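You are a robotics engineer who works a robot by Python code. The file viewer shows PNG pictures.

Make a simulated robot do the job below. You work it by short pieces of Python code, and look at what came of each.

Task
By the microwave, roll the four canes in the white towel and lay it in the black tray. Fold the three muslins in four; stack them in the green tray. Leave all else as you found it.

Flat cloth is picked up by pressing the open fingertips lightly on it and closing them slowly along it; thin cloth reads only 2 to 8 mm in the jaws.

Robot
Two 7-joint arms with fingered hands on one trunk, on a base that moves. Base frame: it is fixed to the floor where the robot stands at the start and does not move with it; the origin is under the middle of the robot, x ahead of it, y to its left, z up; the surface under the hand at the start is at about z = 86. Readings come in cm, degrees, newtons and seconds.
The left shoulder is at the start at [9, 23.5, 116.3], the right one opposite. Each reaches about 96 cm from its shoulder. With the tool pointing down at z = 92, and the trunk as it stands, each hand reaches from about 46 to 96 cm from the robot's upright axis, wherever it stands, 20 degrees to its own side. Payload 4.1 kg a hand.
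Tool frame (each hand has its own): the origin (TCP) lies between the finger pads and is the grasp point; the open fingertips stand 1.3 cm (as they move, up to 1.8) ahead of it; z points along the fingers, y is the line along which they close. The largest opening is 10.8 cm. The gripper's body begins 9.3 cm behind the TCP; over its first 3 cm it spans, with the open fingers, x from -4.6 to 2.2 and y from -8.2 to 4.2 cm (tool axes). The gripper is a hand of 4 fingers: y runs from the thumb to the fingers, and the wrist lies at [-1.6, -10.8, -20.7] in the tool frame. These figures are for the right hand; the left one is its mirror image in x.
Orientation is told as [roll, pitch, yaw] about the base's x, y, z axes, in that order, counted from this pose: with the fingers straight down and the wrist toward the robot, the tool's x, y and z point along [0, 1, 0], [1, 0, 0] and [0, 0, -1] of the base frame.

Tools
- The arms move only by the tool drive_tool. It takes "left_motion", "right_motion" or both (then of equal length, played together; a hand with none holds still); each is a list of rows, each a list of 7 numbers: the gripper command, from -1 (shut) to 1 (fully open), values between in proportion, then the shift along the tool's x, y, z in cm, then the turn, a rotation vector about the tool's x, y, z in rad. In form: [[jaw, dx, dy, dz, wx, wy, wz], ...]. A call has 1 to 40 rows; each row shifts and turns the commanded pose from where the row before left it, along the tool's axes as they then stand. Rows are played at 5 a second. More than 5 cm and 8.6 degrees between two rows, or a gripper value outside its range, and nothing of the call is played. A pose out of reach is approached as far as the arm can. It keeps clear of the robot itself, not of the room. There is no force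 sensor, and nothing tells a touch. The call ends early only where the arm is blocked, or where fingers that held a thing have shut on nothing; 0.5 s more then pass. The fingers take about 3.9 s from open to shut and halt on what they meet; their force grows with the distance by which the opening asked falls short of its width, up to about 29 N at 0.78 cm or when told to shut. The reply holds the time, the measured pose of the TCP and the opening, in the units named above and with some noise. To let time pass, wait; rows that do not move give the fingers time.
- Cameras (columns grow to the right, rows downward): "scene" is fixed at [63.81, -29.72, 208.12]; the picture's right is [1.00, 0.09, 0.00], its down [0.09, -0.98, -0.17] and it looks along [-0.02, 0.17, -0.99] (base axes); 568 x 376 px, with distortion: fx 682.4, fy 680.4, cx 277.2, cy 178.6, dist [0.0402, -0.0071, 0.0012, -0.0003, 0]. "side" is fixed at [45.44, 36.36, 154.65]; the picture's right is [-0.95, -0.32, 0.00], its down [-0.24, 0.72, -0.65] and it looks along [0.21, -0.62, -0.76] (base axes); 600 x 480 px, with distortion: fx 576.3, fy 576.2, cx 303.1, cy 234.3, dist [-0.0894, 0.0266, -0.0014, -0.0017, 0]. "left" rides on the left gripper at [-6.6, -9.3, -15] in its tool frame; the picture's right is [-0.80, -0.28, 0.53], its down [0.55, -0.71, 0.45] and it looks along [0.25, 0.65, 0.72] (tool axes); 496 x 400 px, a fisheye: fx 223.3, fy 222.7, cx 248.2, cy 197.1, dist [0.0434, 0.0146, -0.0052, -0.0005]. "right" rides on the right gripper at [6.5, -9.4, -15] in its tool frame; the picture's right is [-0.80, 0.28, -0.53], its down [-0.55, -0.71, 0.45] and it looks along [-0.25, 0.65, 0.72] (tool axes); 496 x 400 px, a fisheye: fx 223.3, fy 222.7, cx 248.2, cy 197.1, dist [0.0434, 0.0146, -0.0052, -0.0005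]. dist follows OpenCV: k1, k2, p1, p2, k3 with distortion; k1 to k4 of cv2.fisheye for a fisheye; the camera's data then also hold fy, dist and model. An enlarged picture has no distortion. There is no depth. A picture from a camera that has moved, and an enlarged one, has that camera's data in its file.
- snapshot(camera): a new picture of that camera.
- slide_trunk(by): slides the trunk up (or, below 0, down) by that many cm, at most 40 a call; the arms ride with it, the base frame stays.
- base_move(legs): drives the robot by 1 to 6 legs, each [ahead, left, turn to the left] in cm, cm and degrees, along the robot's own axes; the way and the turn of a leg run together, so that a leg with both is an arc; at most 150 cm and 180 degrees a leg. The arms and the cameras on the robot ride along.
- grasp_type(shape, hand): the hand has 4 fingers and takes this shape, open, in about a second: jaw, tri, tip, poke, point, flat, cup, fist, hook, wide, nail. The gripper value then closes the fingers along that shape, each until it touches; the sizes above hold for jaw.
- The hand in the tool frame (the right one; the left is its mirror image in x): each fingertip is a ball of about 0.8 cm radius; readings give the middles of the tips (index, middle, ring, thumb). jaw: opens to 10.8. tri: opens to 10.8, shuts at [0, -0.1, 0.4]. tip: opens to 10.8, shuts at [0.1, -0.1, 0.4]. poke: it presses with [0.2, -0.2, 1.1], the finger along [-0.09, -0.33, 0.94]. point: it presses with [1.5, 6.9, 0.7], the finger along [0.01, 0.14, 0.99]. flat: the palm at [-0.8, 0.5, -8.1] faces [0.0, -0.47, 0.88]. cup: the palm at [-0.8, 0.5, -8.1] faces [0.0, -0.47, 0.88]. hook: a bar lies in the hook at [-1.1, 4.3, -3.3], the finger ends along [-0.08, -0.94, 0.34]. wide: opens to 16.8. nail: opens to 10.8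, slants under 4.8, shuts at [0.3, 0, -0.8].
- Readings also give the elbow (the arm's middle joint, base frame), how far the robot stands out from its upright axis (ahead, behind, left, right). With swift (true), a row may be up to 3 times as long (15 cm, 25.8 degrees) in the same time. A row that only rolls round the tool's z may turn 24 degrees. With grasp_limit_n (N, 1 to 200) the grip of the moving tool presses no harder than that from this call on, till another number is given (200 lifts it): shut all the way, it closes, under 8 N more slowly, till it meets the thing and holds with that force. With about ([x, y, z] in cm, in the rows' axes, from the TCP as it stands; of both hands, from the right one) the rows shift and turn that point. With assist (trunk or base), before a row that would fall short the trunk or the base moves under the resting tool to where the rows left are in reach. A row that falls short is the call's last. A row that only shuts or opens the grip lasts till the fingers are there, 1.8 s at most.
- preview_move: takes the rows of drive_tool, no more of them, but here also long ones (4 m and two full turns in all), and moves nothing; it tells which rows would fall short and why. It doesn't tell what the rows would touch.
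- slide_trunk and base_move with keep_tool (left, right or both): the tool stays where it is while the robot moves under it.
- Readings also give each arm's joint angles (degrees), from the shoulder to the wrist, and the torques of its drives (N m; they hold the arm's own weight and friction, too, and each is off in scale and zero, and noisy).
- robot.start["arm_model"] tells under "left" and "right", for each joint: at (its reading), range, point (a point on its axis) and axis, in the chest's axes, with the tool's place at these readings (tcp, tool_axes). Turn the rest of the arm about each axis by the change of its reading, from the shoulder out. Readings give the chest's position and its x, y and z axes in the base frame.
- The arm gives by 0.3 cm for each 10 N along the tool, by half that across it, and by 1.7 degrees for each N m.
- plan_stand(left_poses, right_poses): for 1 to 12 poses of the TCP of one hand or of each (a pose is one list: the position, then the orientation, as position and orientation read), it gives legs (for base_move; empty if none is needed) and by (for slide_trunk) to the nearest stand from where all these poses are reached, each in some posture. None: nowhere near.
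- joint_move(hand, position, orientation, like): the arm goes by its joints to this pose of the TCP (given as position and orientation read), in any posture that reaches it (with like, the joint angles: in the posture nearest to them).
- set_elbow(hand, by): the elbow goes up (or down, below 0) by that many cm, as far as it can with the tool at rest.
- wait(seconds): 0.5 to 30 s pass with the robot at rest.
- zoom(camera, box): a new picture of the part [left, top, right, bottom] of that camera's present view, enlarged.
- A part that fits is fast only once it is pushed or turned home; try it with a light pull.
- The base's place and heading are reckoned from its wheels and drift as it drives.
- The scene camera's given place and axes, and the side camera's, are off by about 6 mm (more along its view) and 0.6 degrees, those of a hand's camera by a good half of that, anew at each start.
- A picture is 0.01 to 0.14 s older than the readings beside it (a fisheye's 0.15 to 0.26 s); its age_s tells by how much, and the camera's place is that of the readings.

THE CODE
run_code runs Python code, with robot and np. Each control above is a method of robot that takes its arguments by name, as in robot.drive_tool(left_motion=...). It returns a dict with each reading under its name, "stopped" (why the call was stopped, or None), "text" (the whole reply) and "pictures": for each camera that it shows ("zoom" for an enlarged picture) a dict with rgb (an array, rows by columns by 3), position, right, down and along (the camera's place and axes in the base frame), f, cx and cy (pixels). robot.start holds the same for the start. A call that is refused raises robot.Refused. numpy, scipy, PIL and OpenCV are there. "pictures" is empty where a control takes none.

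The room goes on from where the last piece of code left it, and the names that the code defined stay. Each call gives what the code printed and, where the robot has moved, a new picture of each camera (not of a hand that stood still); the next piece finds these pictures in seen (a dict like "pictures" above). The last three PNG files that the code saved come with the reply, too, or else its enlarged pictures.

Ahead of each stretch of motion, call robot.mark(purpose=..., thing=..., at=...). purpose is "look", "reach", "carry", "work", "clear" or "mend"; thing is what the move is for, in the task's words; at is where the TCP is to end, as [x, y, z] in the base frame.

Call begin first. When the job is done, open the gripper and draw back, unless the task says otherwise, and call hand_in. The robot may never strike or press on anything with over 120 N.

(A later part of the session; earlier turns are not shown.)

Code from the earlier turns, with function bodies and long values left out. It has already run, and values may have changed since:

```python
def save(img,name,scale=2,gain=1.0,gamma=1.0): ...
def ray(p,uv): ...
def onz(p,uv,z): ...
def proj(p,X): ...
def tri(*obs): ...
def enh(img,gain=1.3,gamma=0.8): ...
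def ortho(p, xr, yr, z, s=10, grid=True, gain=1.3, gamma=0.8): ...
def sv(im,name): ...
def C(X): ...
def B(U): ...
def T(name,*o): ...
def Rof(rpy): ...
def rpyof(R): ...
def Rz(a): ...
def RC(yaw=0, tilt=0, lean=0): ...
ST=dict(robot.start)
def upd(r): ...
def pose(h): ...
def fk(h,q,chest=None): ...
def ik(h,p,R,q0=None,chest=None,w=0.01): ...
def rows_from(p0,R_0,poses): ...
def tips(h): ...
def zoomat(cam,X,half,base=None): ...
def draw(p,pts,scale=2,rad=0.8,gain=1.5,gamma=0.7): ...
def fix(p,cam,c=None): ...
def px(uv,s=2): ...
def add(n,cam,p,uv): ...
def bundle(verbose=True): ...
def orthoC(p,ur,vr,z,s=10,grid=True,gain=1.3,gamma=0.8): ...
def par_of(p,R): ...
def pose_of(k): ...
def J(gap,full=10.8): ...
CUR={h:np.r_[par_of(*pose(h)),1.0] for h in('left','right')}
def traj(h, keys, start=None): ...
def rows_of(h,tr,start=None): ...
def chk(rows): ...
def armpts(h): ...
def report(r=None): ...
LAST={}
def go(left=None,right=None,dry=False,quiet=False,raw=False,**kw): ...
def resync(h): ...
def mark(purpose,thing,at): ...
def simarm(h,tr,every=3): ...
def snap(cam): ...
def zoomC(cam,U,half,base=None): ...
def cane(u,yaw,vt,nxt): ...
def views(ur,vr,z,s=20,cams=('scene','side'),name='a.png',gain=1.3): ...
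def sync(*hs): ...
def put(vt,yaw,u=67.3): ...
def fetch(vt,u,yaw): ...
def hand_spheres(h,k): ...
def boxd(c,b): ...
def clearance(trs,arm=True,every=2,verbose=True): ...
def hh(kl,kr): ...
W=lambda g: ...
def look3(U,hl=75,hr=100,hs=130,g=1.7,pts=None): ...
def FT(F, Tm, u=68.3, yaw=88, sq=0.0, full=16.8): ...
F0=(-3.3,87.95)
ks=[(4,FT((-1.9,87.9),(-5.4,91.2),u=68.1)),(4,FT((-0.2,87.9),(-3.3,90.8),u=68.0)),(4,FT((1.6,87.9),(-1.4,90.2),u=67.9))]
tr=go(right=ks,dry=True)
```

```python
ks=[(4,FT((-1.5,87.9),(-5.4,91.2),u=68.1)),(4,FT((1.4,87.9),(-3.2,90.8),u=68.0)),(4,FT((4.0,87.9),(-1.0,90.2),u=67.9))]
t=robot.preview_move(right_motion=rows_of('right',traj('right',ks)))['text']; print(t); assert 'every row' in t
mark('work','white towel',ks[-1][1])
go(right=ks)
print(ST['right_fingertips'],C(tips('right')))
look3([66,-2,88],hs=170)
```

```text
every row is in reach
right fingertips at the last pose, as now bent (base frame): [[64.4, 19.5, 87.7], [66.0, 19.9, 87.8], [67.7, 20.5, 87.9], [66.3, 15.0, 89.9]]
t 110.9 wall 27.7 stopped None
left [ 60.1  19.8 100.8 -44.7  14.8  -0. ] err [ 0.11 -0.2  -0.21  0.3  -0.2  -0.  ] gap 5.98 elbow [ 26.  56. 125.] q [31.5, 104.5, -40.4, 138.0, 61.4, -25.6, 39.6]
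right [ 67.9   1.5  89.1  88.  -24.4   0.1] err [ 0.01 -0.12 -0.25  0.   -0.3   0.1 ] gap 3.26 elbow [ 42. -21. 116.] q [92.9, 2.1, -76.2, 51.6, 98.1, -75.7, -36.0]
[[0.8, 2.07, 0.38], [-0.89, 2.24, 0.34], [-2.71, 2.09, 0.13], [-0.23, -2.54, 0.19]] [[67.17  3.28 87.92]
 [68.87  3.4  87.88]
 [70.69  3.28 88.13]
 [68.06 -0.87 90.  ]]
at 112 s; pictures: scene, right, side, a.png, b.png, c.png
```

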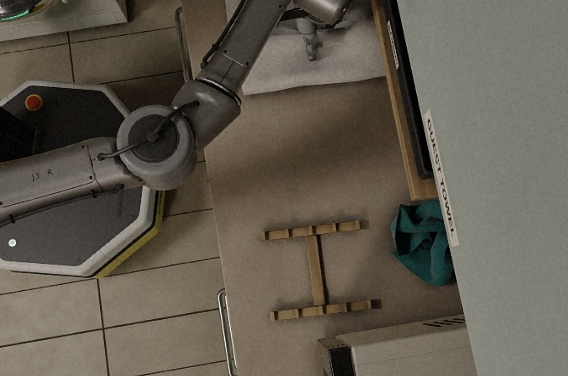

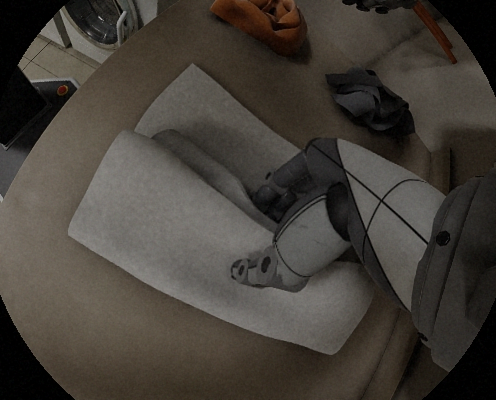

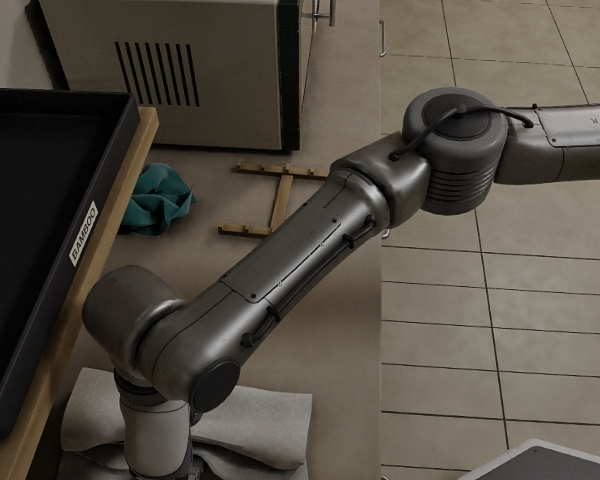

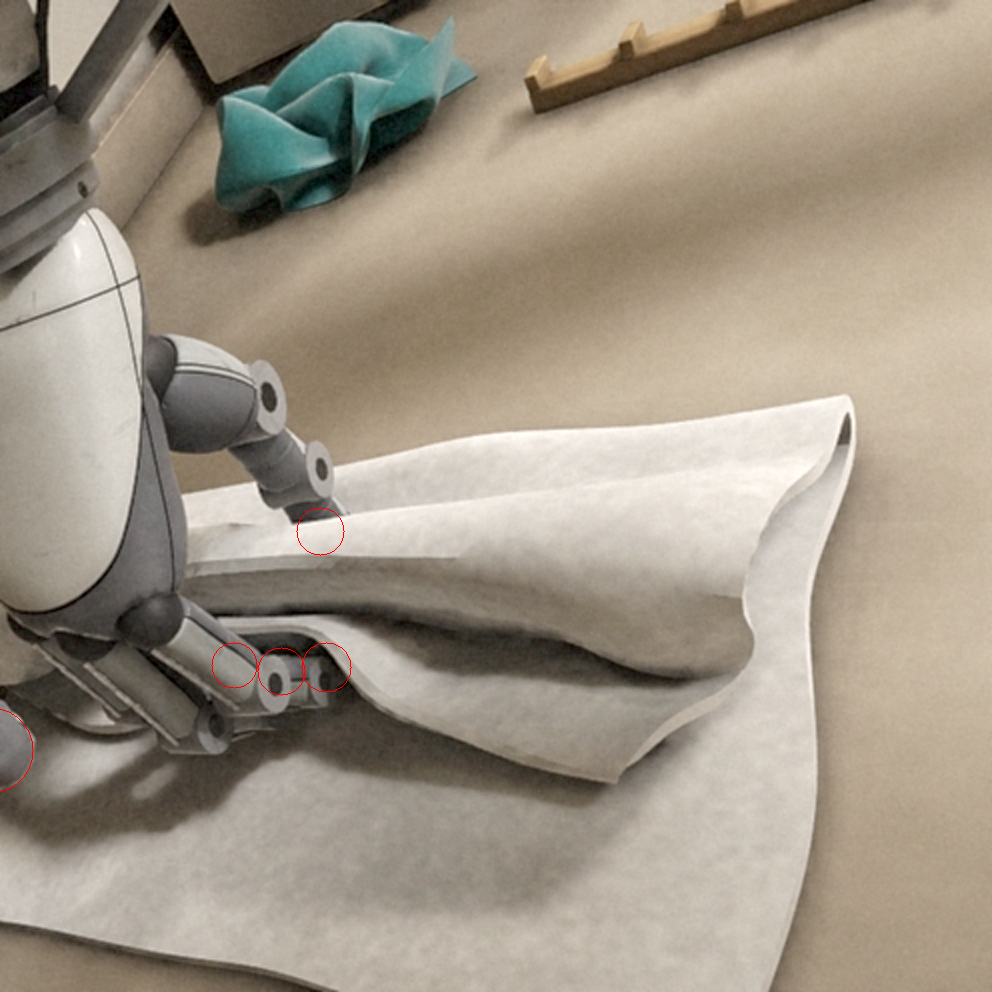

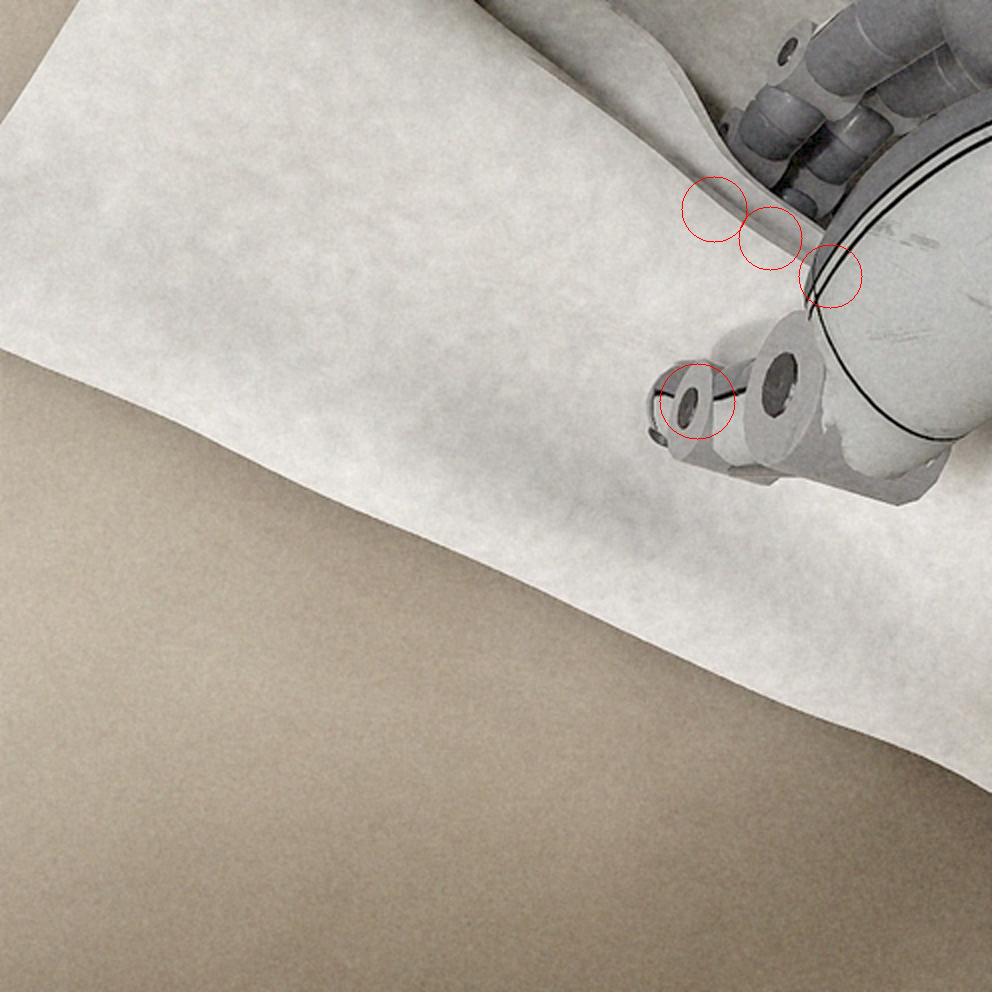

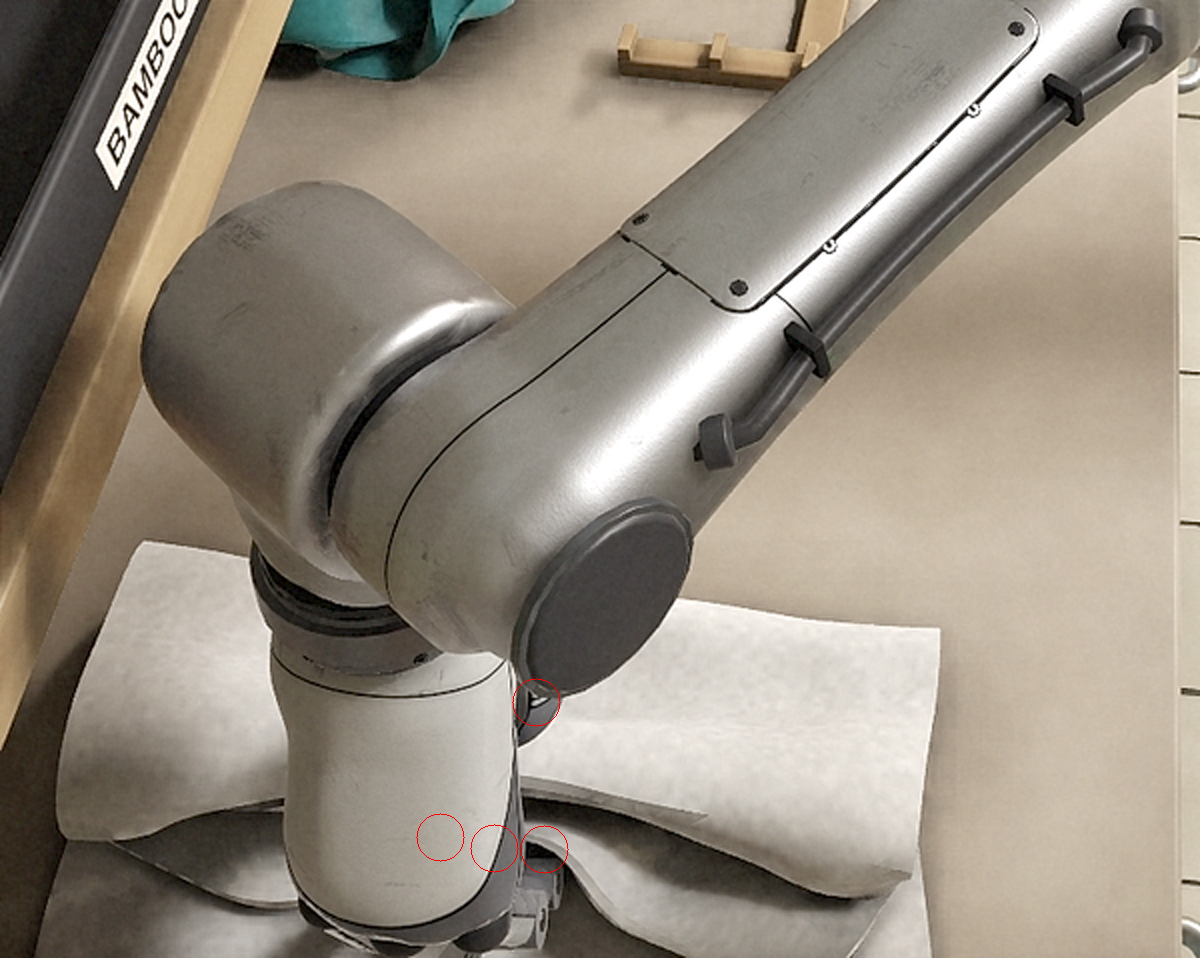

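```python
sync('right')
ks=[(7,FT((2.6,87.75),(-5.6,92.6),u=68.0)),(9,FT((-3.0,87.6),(-12.0,92.0),u=68.0))]
t=robot.preview_move(right_motion=rows_of('right',traj('right',ks)))['text']; print(t); assert 'every row' in t
mark('mend','white towel',ks[-1][1])
go(right=ks)
print(ST['right_fingertips'],C(tips('right')))
look3([66,-6,88],hs=170)
```

```text
every row is in reach
right fingertips at the last pose, as now bent (base frame): [[66.7, 10.3, 88.7], [68.3, 10.7, 88.8], [70.1, 11.1, 89.2], [68.5, 6.3, 91.0]]
t 115.3 wall 28.8 stopped None
left [ 6.000e+01  1.980e+01  1.008e+02 -4.480e+01  1.480e+01  1.000e-01] err [ 0.04 -0.21 -0.18  0.2  -0.2   0.1 ] gap 5.98 elbow [ 26.  56. 125.] q [31.3, 104.6, -40.4, 138.0, 61.3, -25.4, 39.6]
right [ 68.   -7.4  90.1  87.8 -25.2  -0.2] err [-0.02 -0.06 -0.04 -0.2   0.25 -0.2 ] gap 8.33 elbow [ 42. -29. 116.] q [89.6, 14.6, -75.5, 64.5, 96.6, -77.0, -35.7]
[[0.93, 4.94, 0.47], [-1.07, 5.03, 0.42], [-2.69, 5.03, 0.12], [-0.59, -4.94, 0.34]] [[ 67.22  -3.11  87.54]
 [ 69.22  -3.08  87.55]
 [ 70.84  -3.01  87.83]
 [ 68.39 -12.04  91.87]]
at 115 s; pictures: scene, right, side, a.png, b.png, c.png
```

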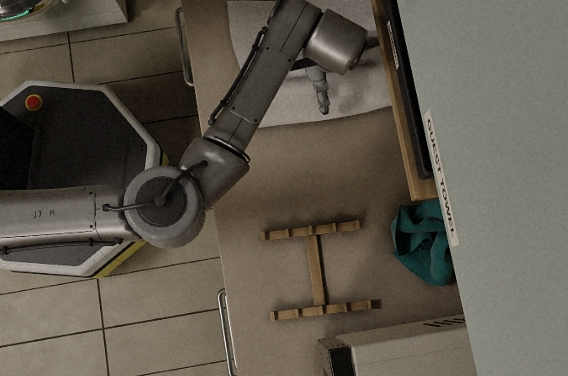

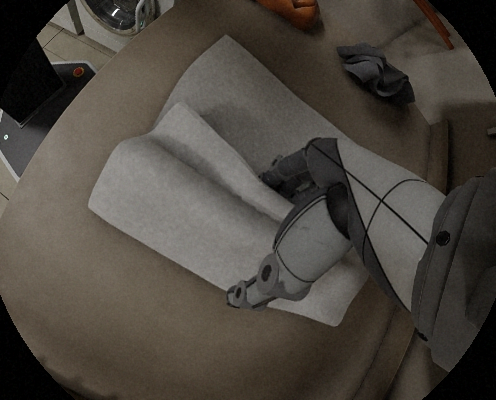

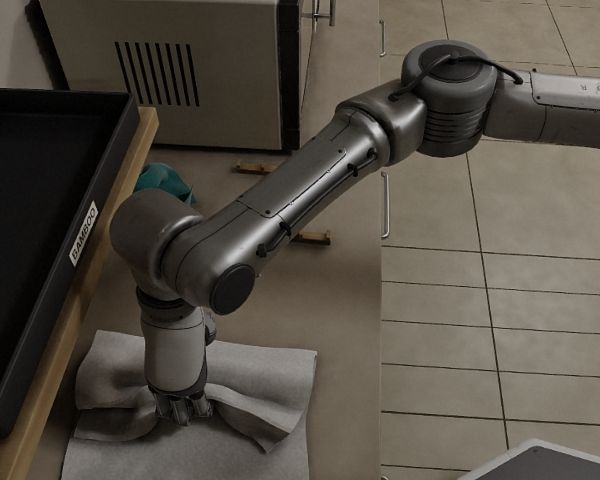

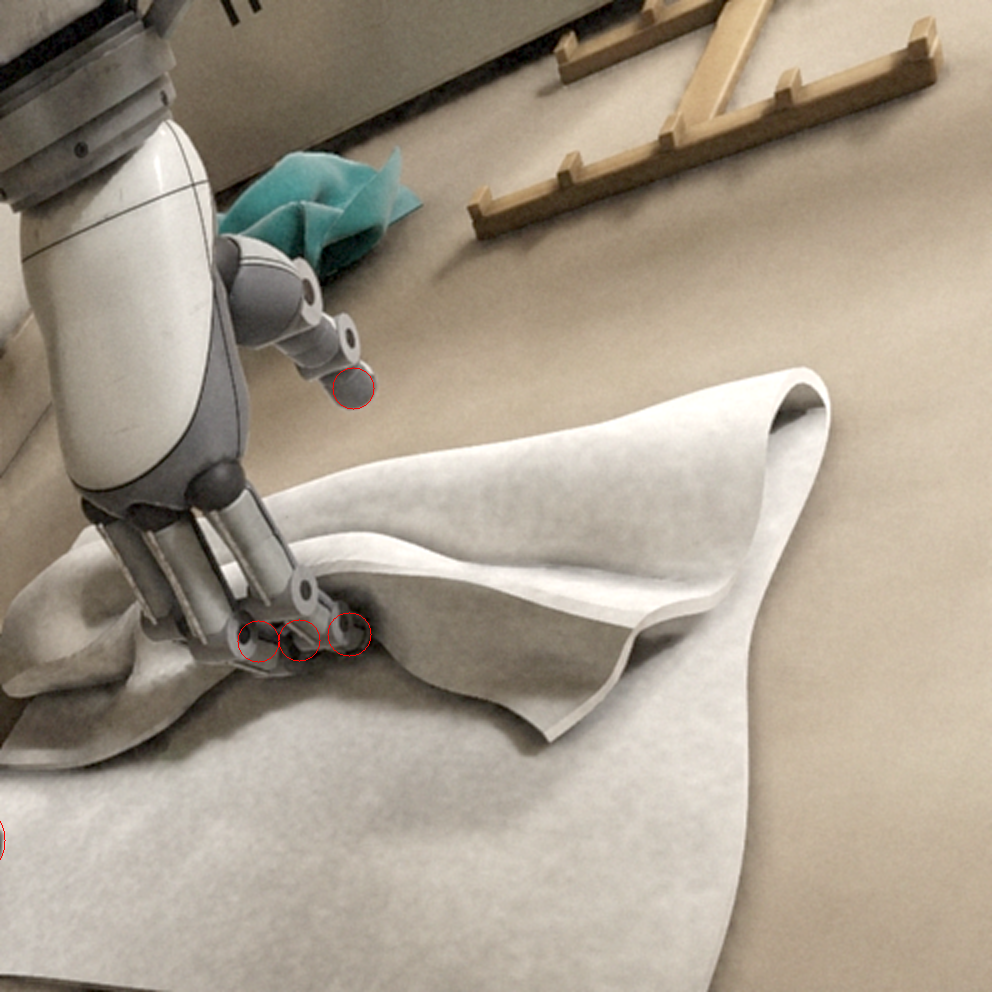

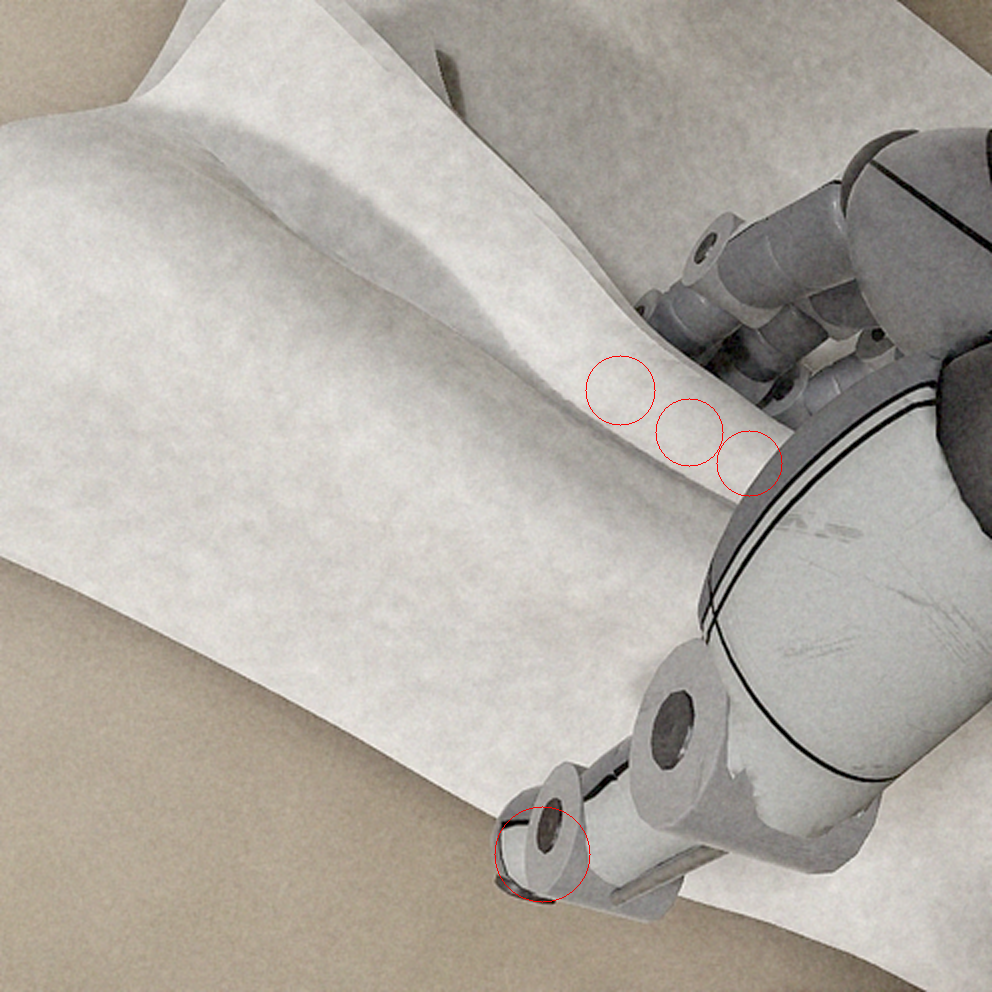

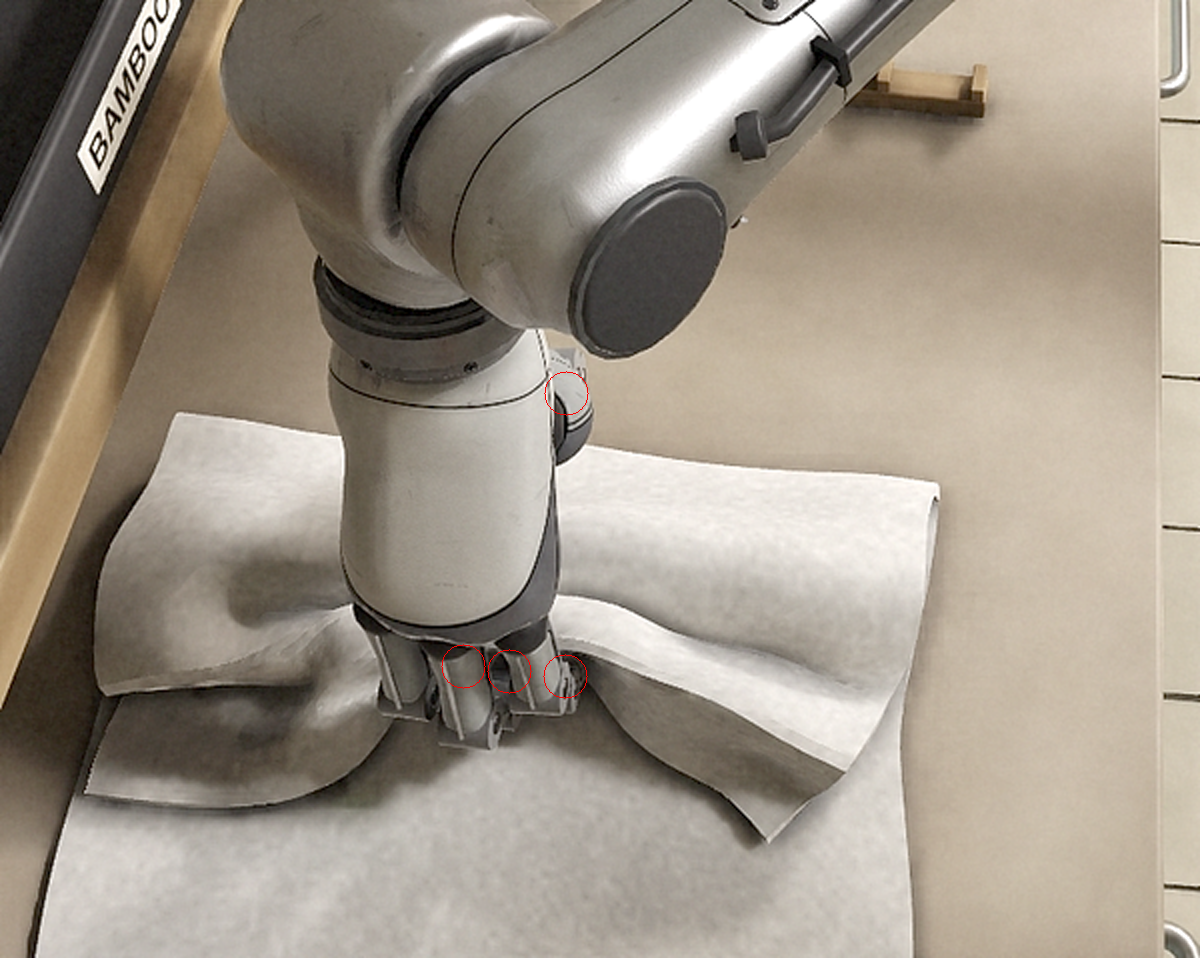

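```python
views((50,88),(-20,22),87.0,16,gain=1.6,cams=('scene','right','left'))
z=robot.zoom(camera='right',box=[60,80,260,260])['pictures']['zoom']; save(z['rgb'],'b.png',2,1.7,0.7)
```

```text
at 115 s; pictures: b.png
```

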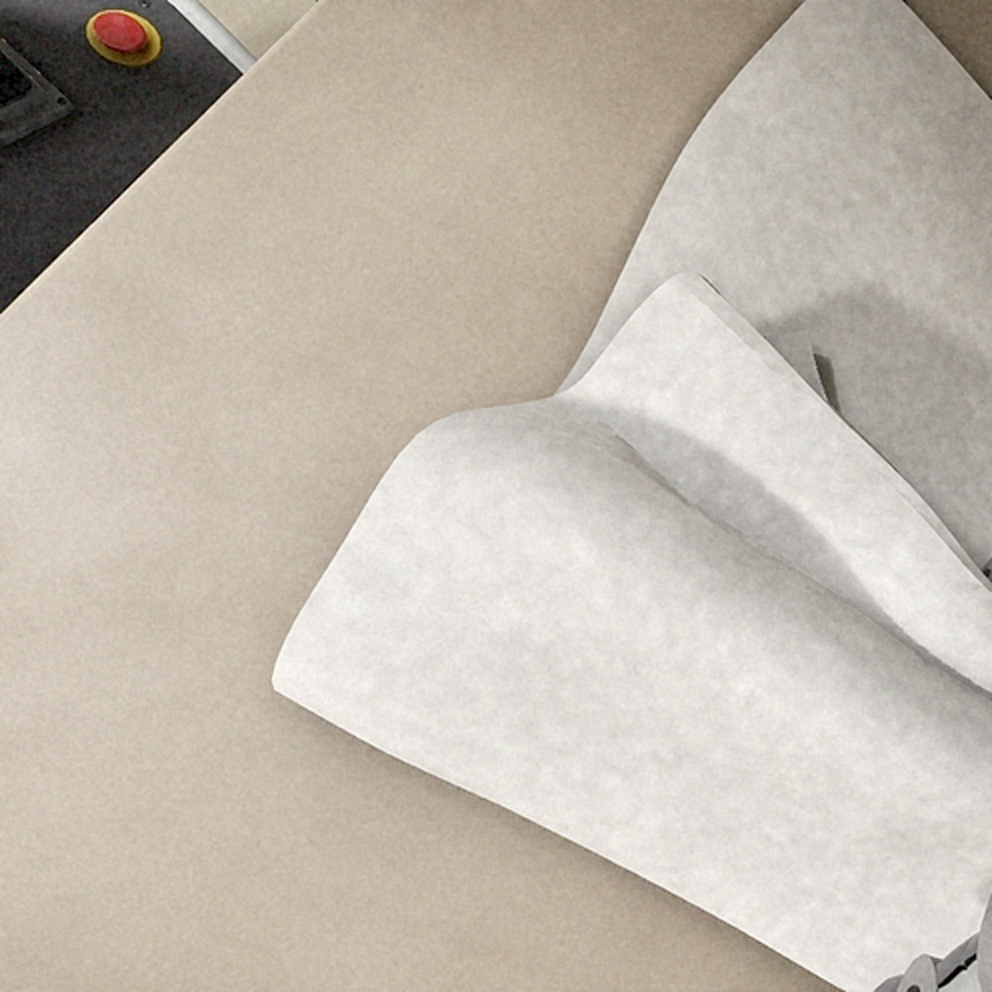

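View /workdir/runs/start0/a.png

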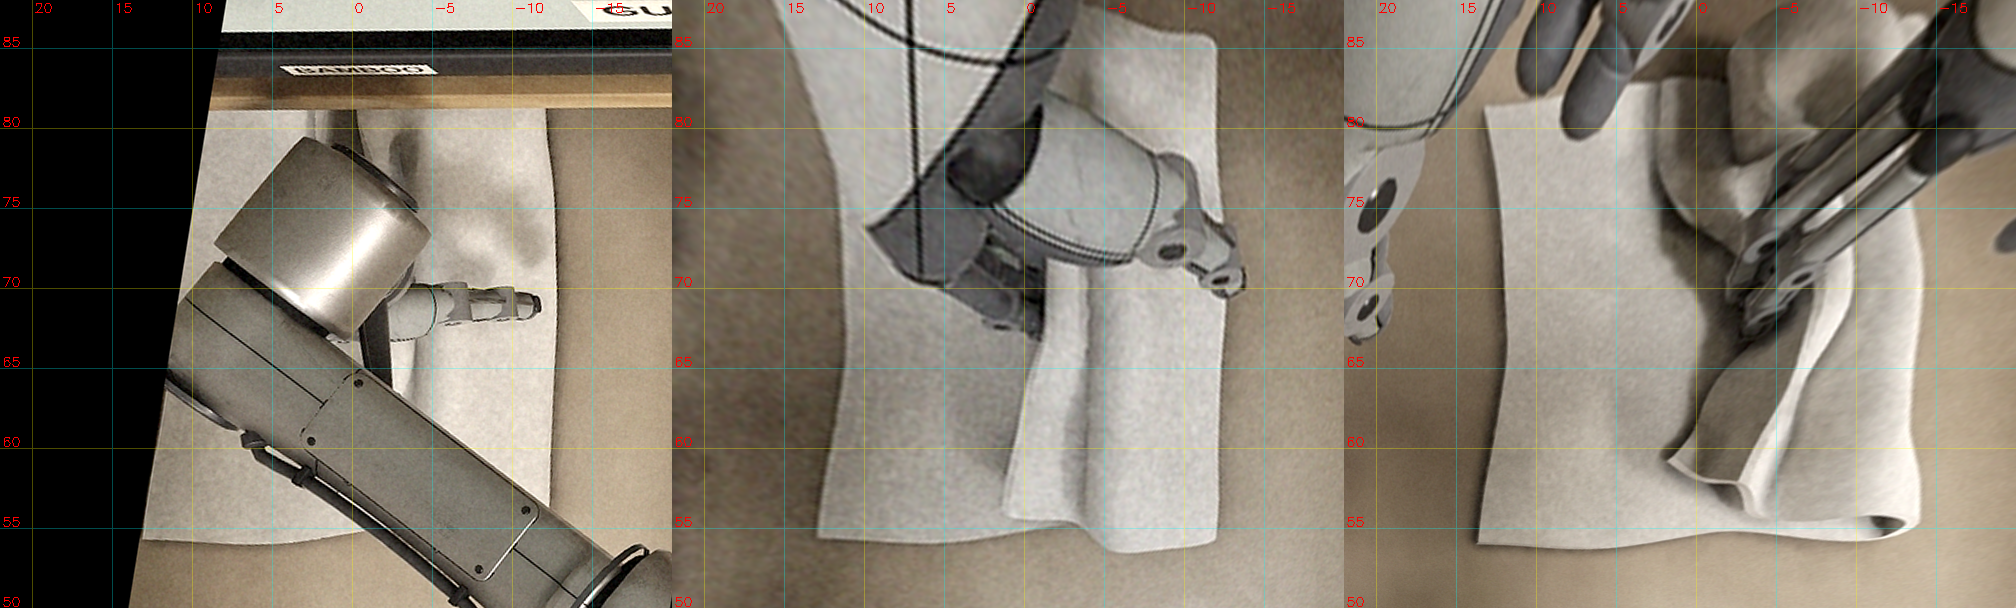

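```python
sync('left')
Lk=[(9,[67.5,9.6,91,-68,0,0,J(2.0)]),(4,[None,9.3,87.25]),(10,[None,15.3,87.25])]
tl_=traj('left',Lk); clearance({'left':tl_},every=2)
t=robot.preview_move(left_motion=rows_of('left',tl_))['text']; print(t); assert 'every row' in t
mark('mend','white towel',[67.5,15.3,87.25])
go(left=Lk)
look3([66,-6,88],hl=110,hs=170)
```

```text
close: {} hands (4.6, 12, (np.int64(4), np.int64(4)))
every row is in reach
left fingertips at the last pose, as now bent (base frame): [[63.4, 27.2, 86.9], [64.9, 28.2, 86.9], [66.4, 29.3, 87.3], [60.0, 34.1, 87.0]]
t 120.5 wall 42.9 stopped None
left [ 67.5  15.   87.5 -68.3   0.6   0. ] err [ 0.04 -0.26  0.27 -0.3   0.6   0.  ] gap 2.06 elbow [ 40.  49. 111.] q [47.1, 74.2, -50.4, 111.7, 89.0, -49.9, -11.5]
right [ 68.   -7.5  90.   87.8 -25.3  -0.2] err [-0.03 -0.11 -0.06 -0.2   0.15 -0.2 ] gap 8.23 elbow [ 42. -29. 116.] q [89.6, 14.5, -75.6, 64.5, 96.6, -77.1, -35.5]
at 121 s; pictures: scene, left, side, a.png, b.png, c.png
```

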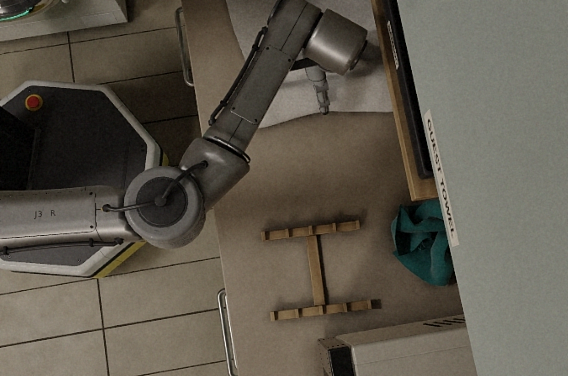

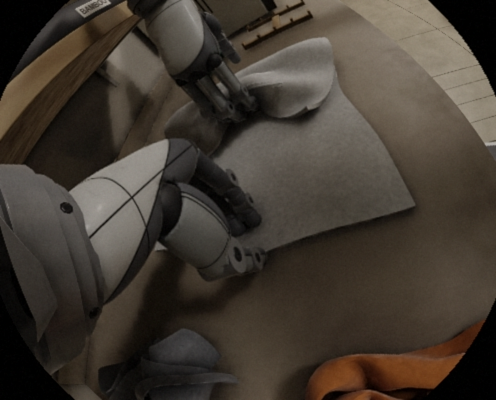

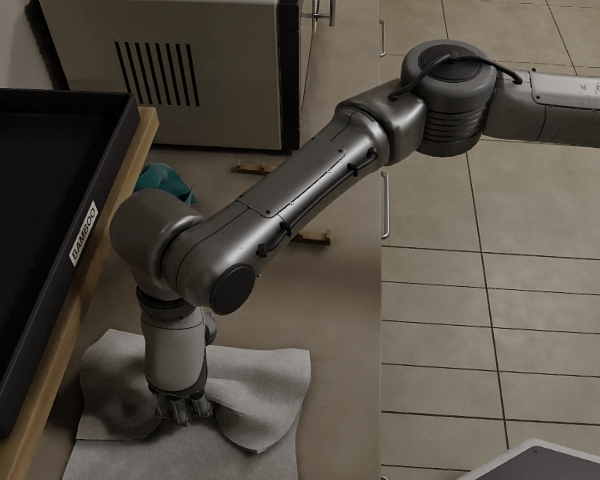

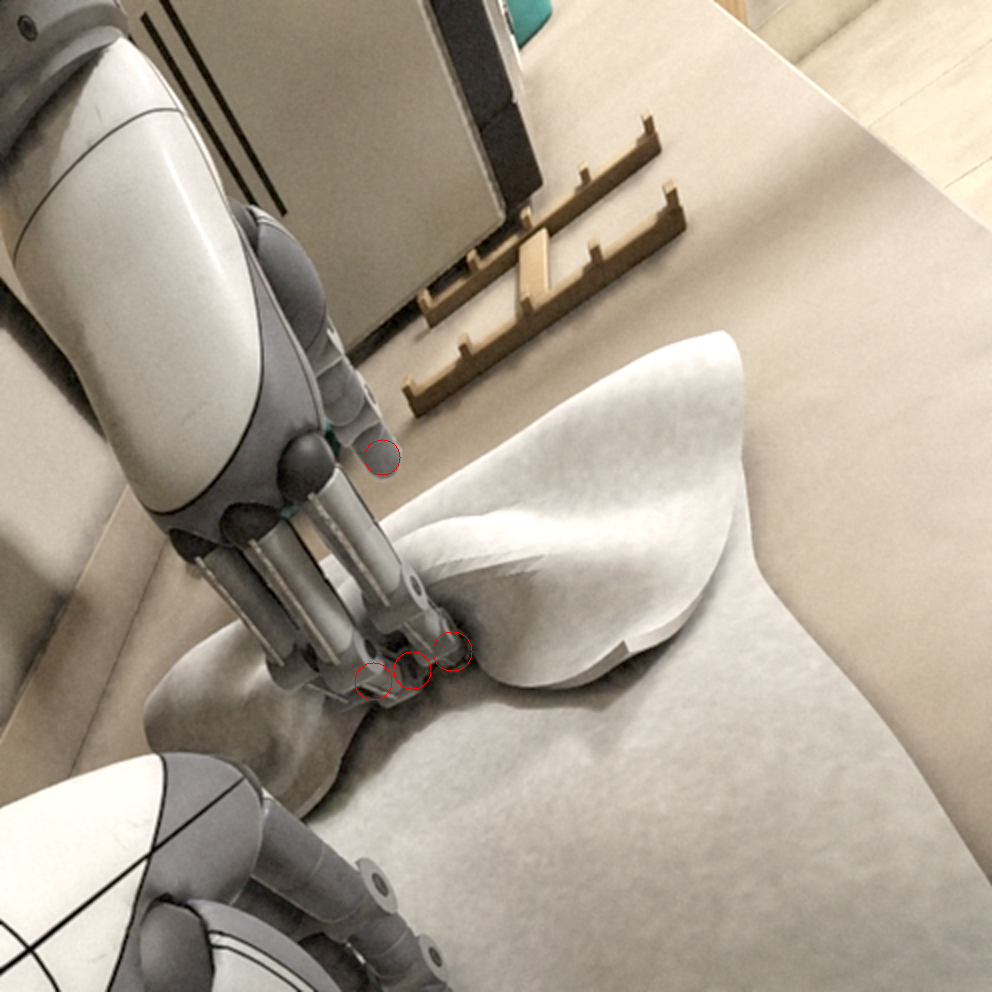

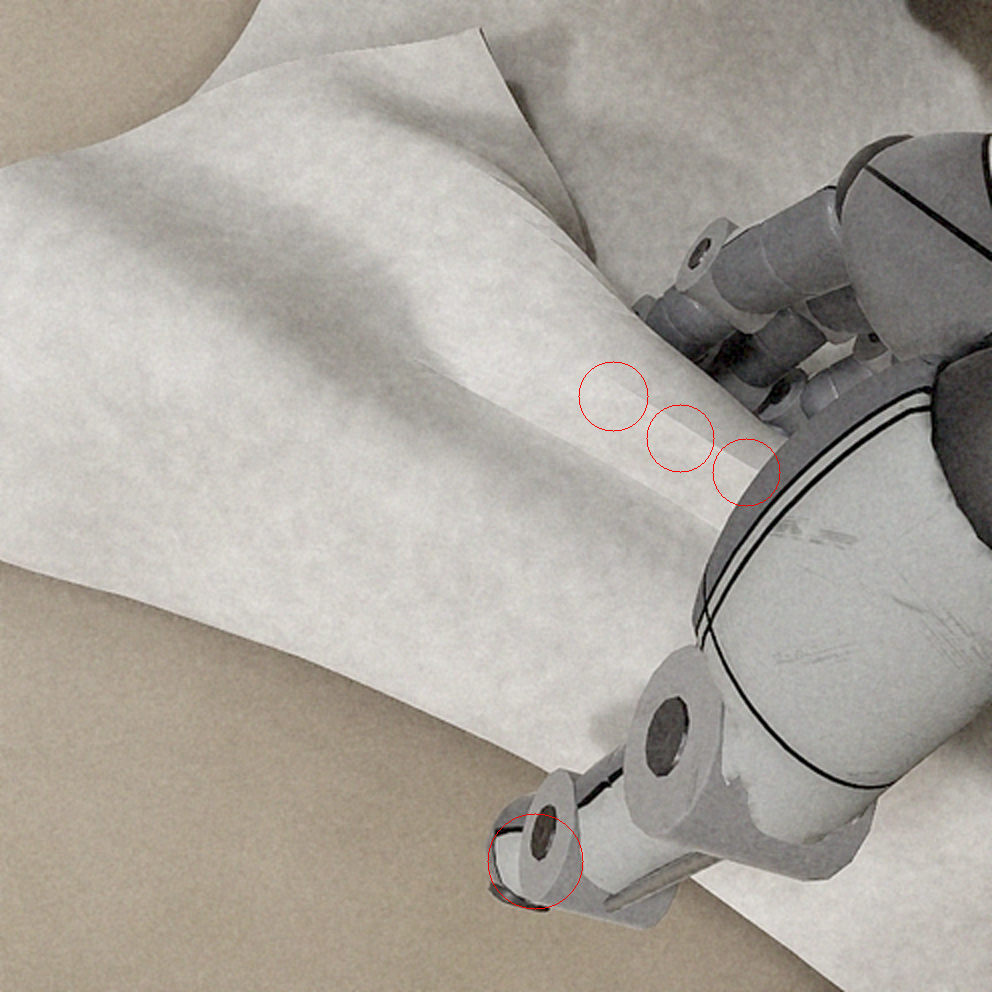

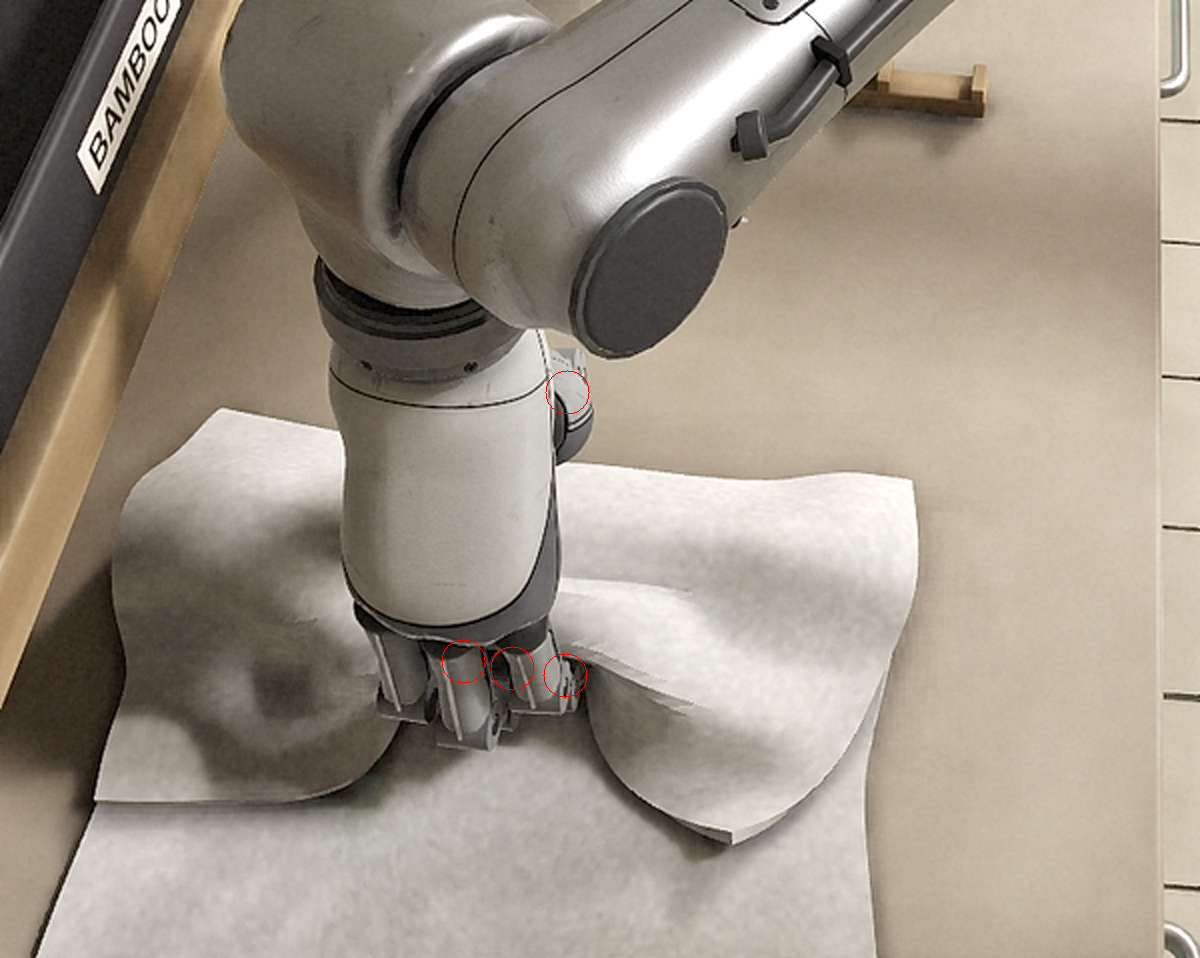

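```python
views((50,88),(-18,24),86.5,16,gain=1.8,cams=('right','left'))
for yl,ll in((-70,20),(-80,22),(-60,18)):
    for yr,lr in((75,0),(90,0),(60,0),(75,-10)):
        print(yl,ll,yr,lr,hh([78,13.5,87.5,yl,4,ll],[58.5,13.5,87.4,yr,1,lr]),hh([72,-5,105,yl,4,ll],[53,-5,105,yr,1,lr]))
```

```text
-70 20 75 0 (1.6, 2.3) (1.4, 3.6)
-70 20 90 0 (1.1, 2.3) (0.8, 3.6)
-70 20 60 0 (2.2, 2.3) (1.9, 3.6)
-70 20 75 -10 (1.6, 2.3) (1.4, 3.6)
-80 22 75 0 (3.7, 1.2) (3.5, 4.3)
-80 22 90 0 (3.1, 1.2) (2.9, 4.3)
-80 22 60 0 (4.2, 1.2) (3.9, 4.3)
-80 22 75 -10 (3.8, 1.2) (3.5, 4.3)
-60 18 75 0 (0.1, 3.2) (-0.1, 3.0)
-60 18 90 0 (-0.4, 3.2) (-0.5, 3.0)
-60 18 60 0 (0.6, 3.2) (0.5, 3.0)
-60 18 75 -10 (0.2, 3.2) (-0.1, 3.0)
at 121 s; pictures: a.png
```

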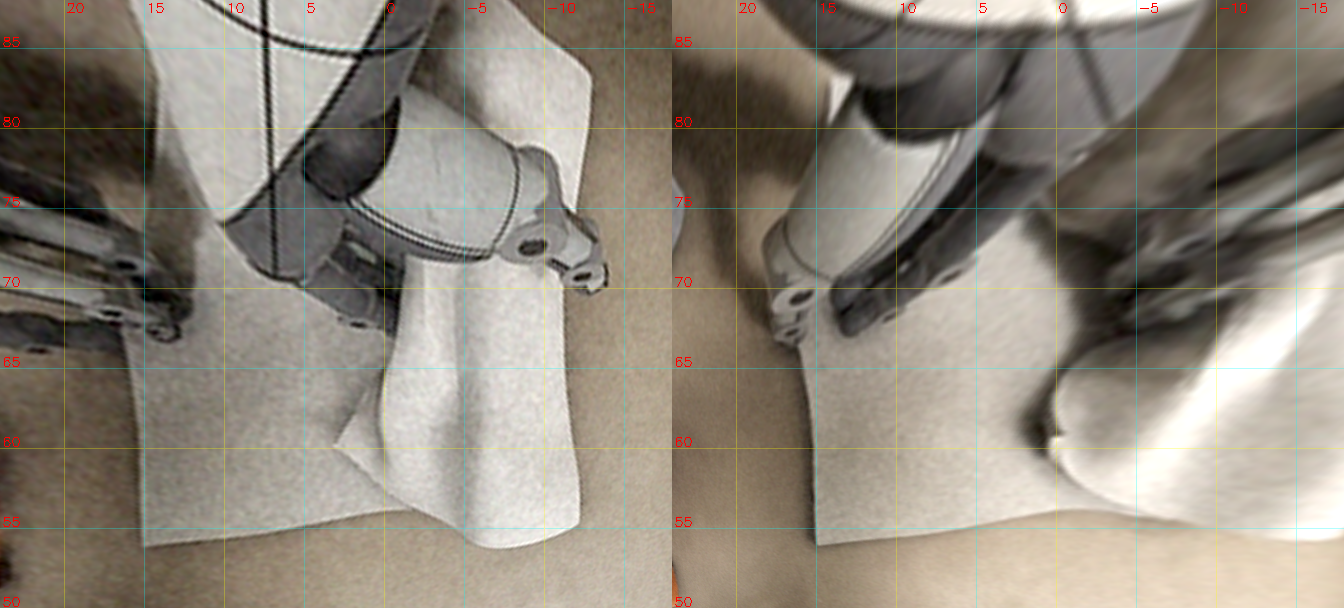

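```python
sync('left','right')
CUR['right'][6]=W(8.2)
Lk=[(3,[68.5,14.8,89.8,None,None,3,J(3)]),(8,[77.8,11.8,89.8,-75,5,20,J(4.7)]),(5,[None,None,89.3]),(4,[78,11.6,87.45,-75,5,21])]
Rk=[(3,[67.8,-6.0,91.3,None,None,None,W(7.5)]),(4,[64,-2,95,84,-17,0,W(6)]),(9,[57.8,11.3,90.2,70,1,0,W(4.6)]),(4,[None,None,87.3])]
tl_,tr_=traj('left',Lk),traj('right',Rk); clearance({'left':tl_,'right':tr_},every=1)
t=robot.preview_move(left_motion=rows_of('left',tl_),right_motion=rows_of('right',tr_))['text']; print(t); assert 'every row' in t
mark('reach','white towel',[57.8,11.3,87.3])
go(left=Lk,right=Rk)
for h in('left','right'): print(C(tips(h)))
z=zoomC('left',[78,11,87],70); sv(draw(z,tips('left'),gain=1.9),'a.png')
z=zoomC('right',[58,11,87],70); sv(draw(z,tips('right'),gain=1.9),'b.png')
views((50,88),(-18,10),88,22,gain=1.6,name='c.png')
```

```text
close: {('left', 'shelf'): (1.7, 10, 9), ('left', 'gtray'): (2.3, 11, 9), ('right', 'shelf'): (2.3, 0, 9), ('right', 'btray'): (2.0, 0, 9)} hands (3.4, 19, (np.int64(10), np.int64(0)))
every row is in reach
left fingertips at the last pose, as now bent (base frame): [[73.1, 28.2, 86.6], [74.5, 29.1, 87.2], [76.0, 29.7, 88.3], [72.2, 31.6, 86.7]]
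right fingertips at the last pose, as now bent (base frame): [[53.1, 29.6, 87.0], [54.9, 29.4, 87.0], [56.6, 29.2, 87.4], [53.5, 19.7, 86.9]]
t 124.9 wall 18.4 stopped None
left [ 77.8  11.8  87.5 -74.7   4.6  21. ] err [-0.16  0.24  0.03  0.3  -0.4   0.  ] gap 4.73 elbow [ 43.  45. 108.] q [50.0, 64.9, -53.3, 101.9, 70.4, -41.8, -19.6]
right [57.7 11.3 87.6 69.9  1.  -0.1] err [-0.08  0.02  0.27 -0.1   0.   -0.1 ] gap 4.66 elbow [ 41. -31. 110.] q [80.8, 14.7, -78.0, 94.8, 70.3, -48.8, 15.5]
[[78.1   8.76 87.08]
 [79.77  9.12 87.74]
 [81.17  9.66 88.77]
 [77.33 15.04 87.  ]]
[[57.91 14.54 87.25]
 [59.78 13.88 87.26]
 [61.37 13.26 87.61]
 [56.95  8.33 87.23]]
at 125 s; pictures: scene, right, left, side, a.png, b.png, c.png
```

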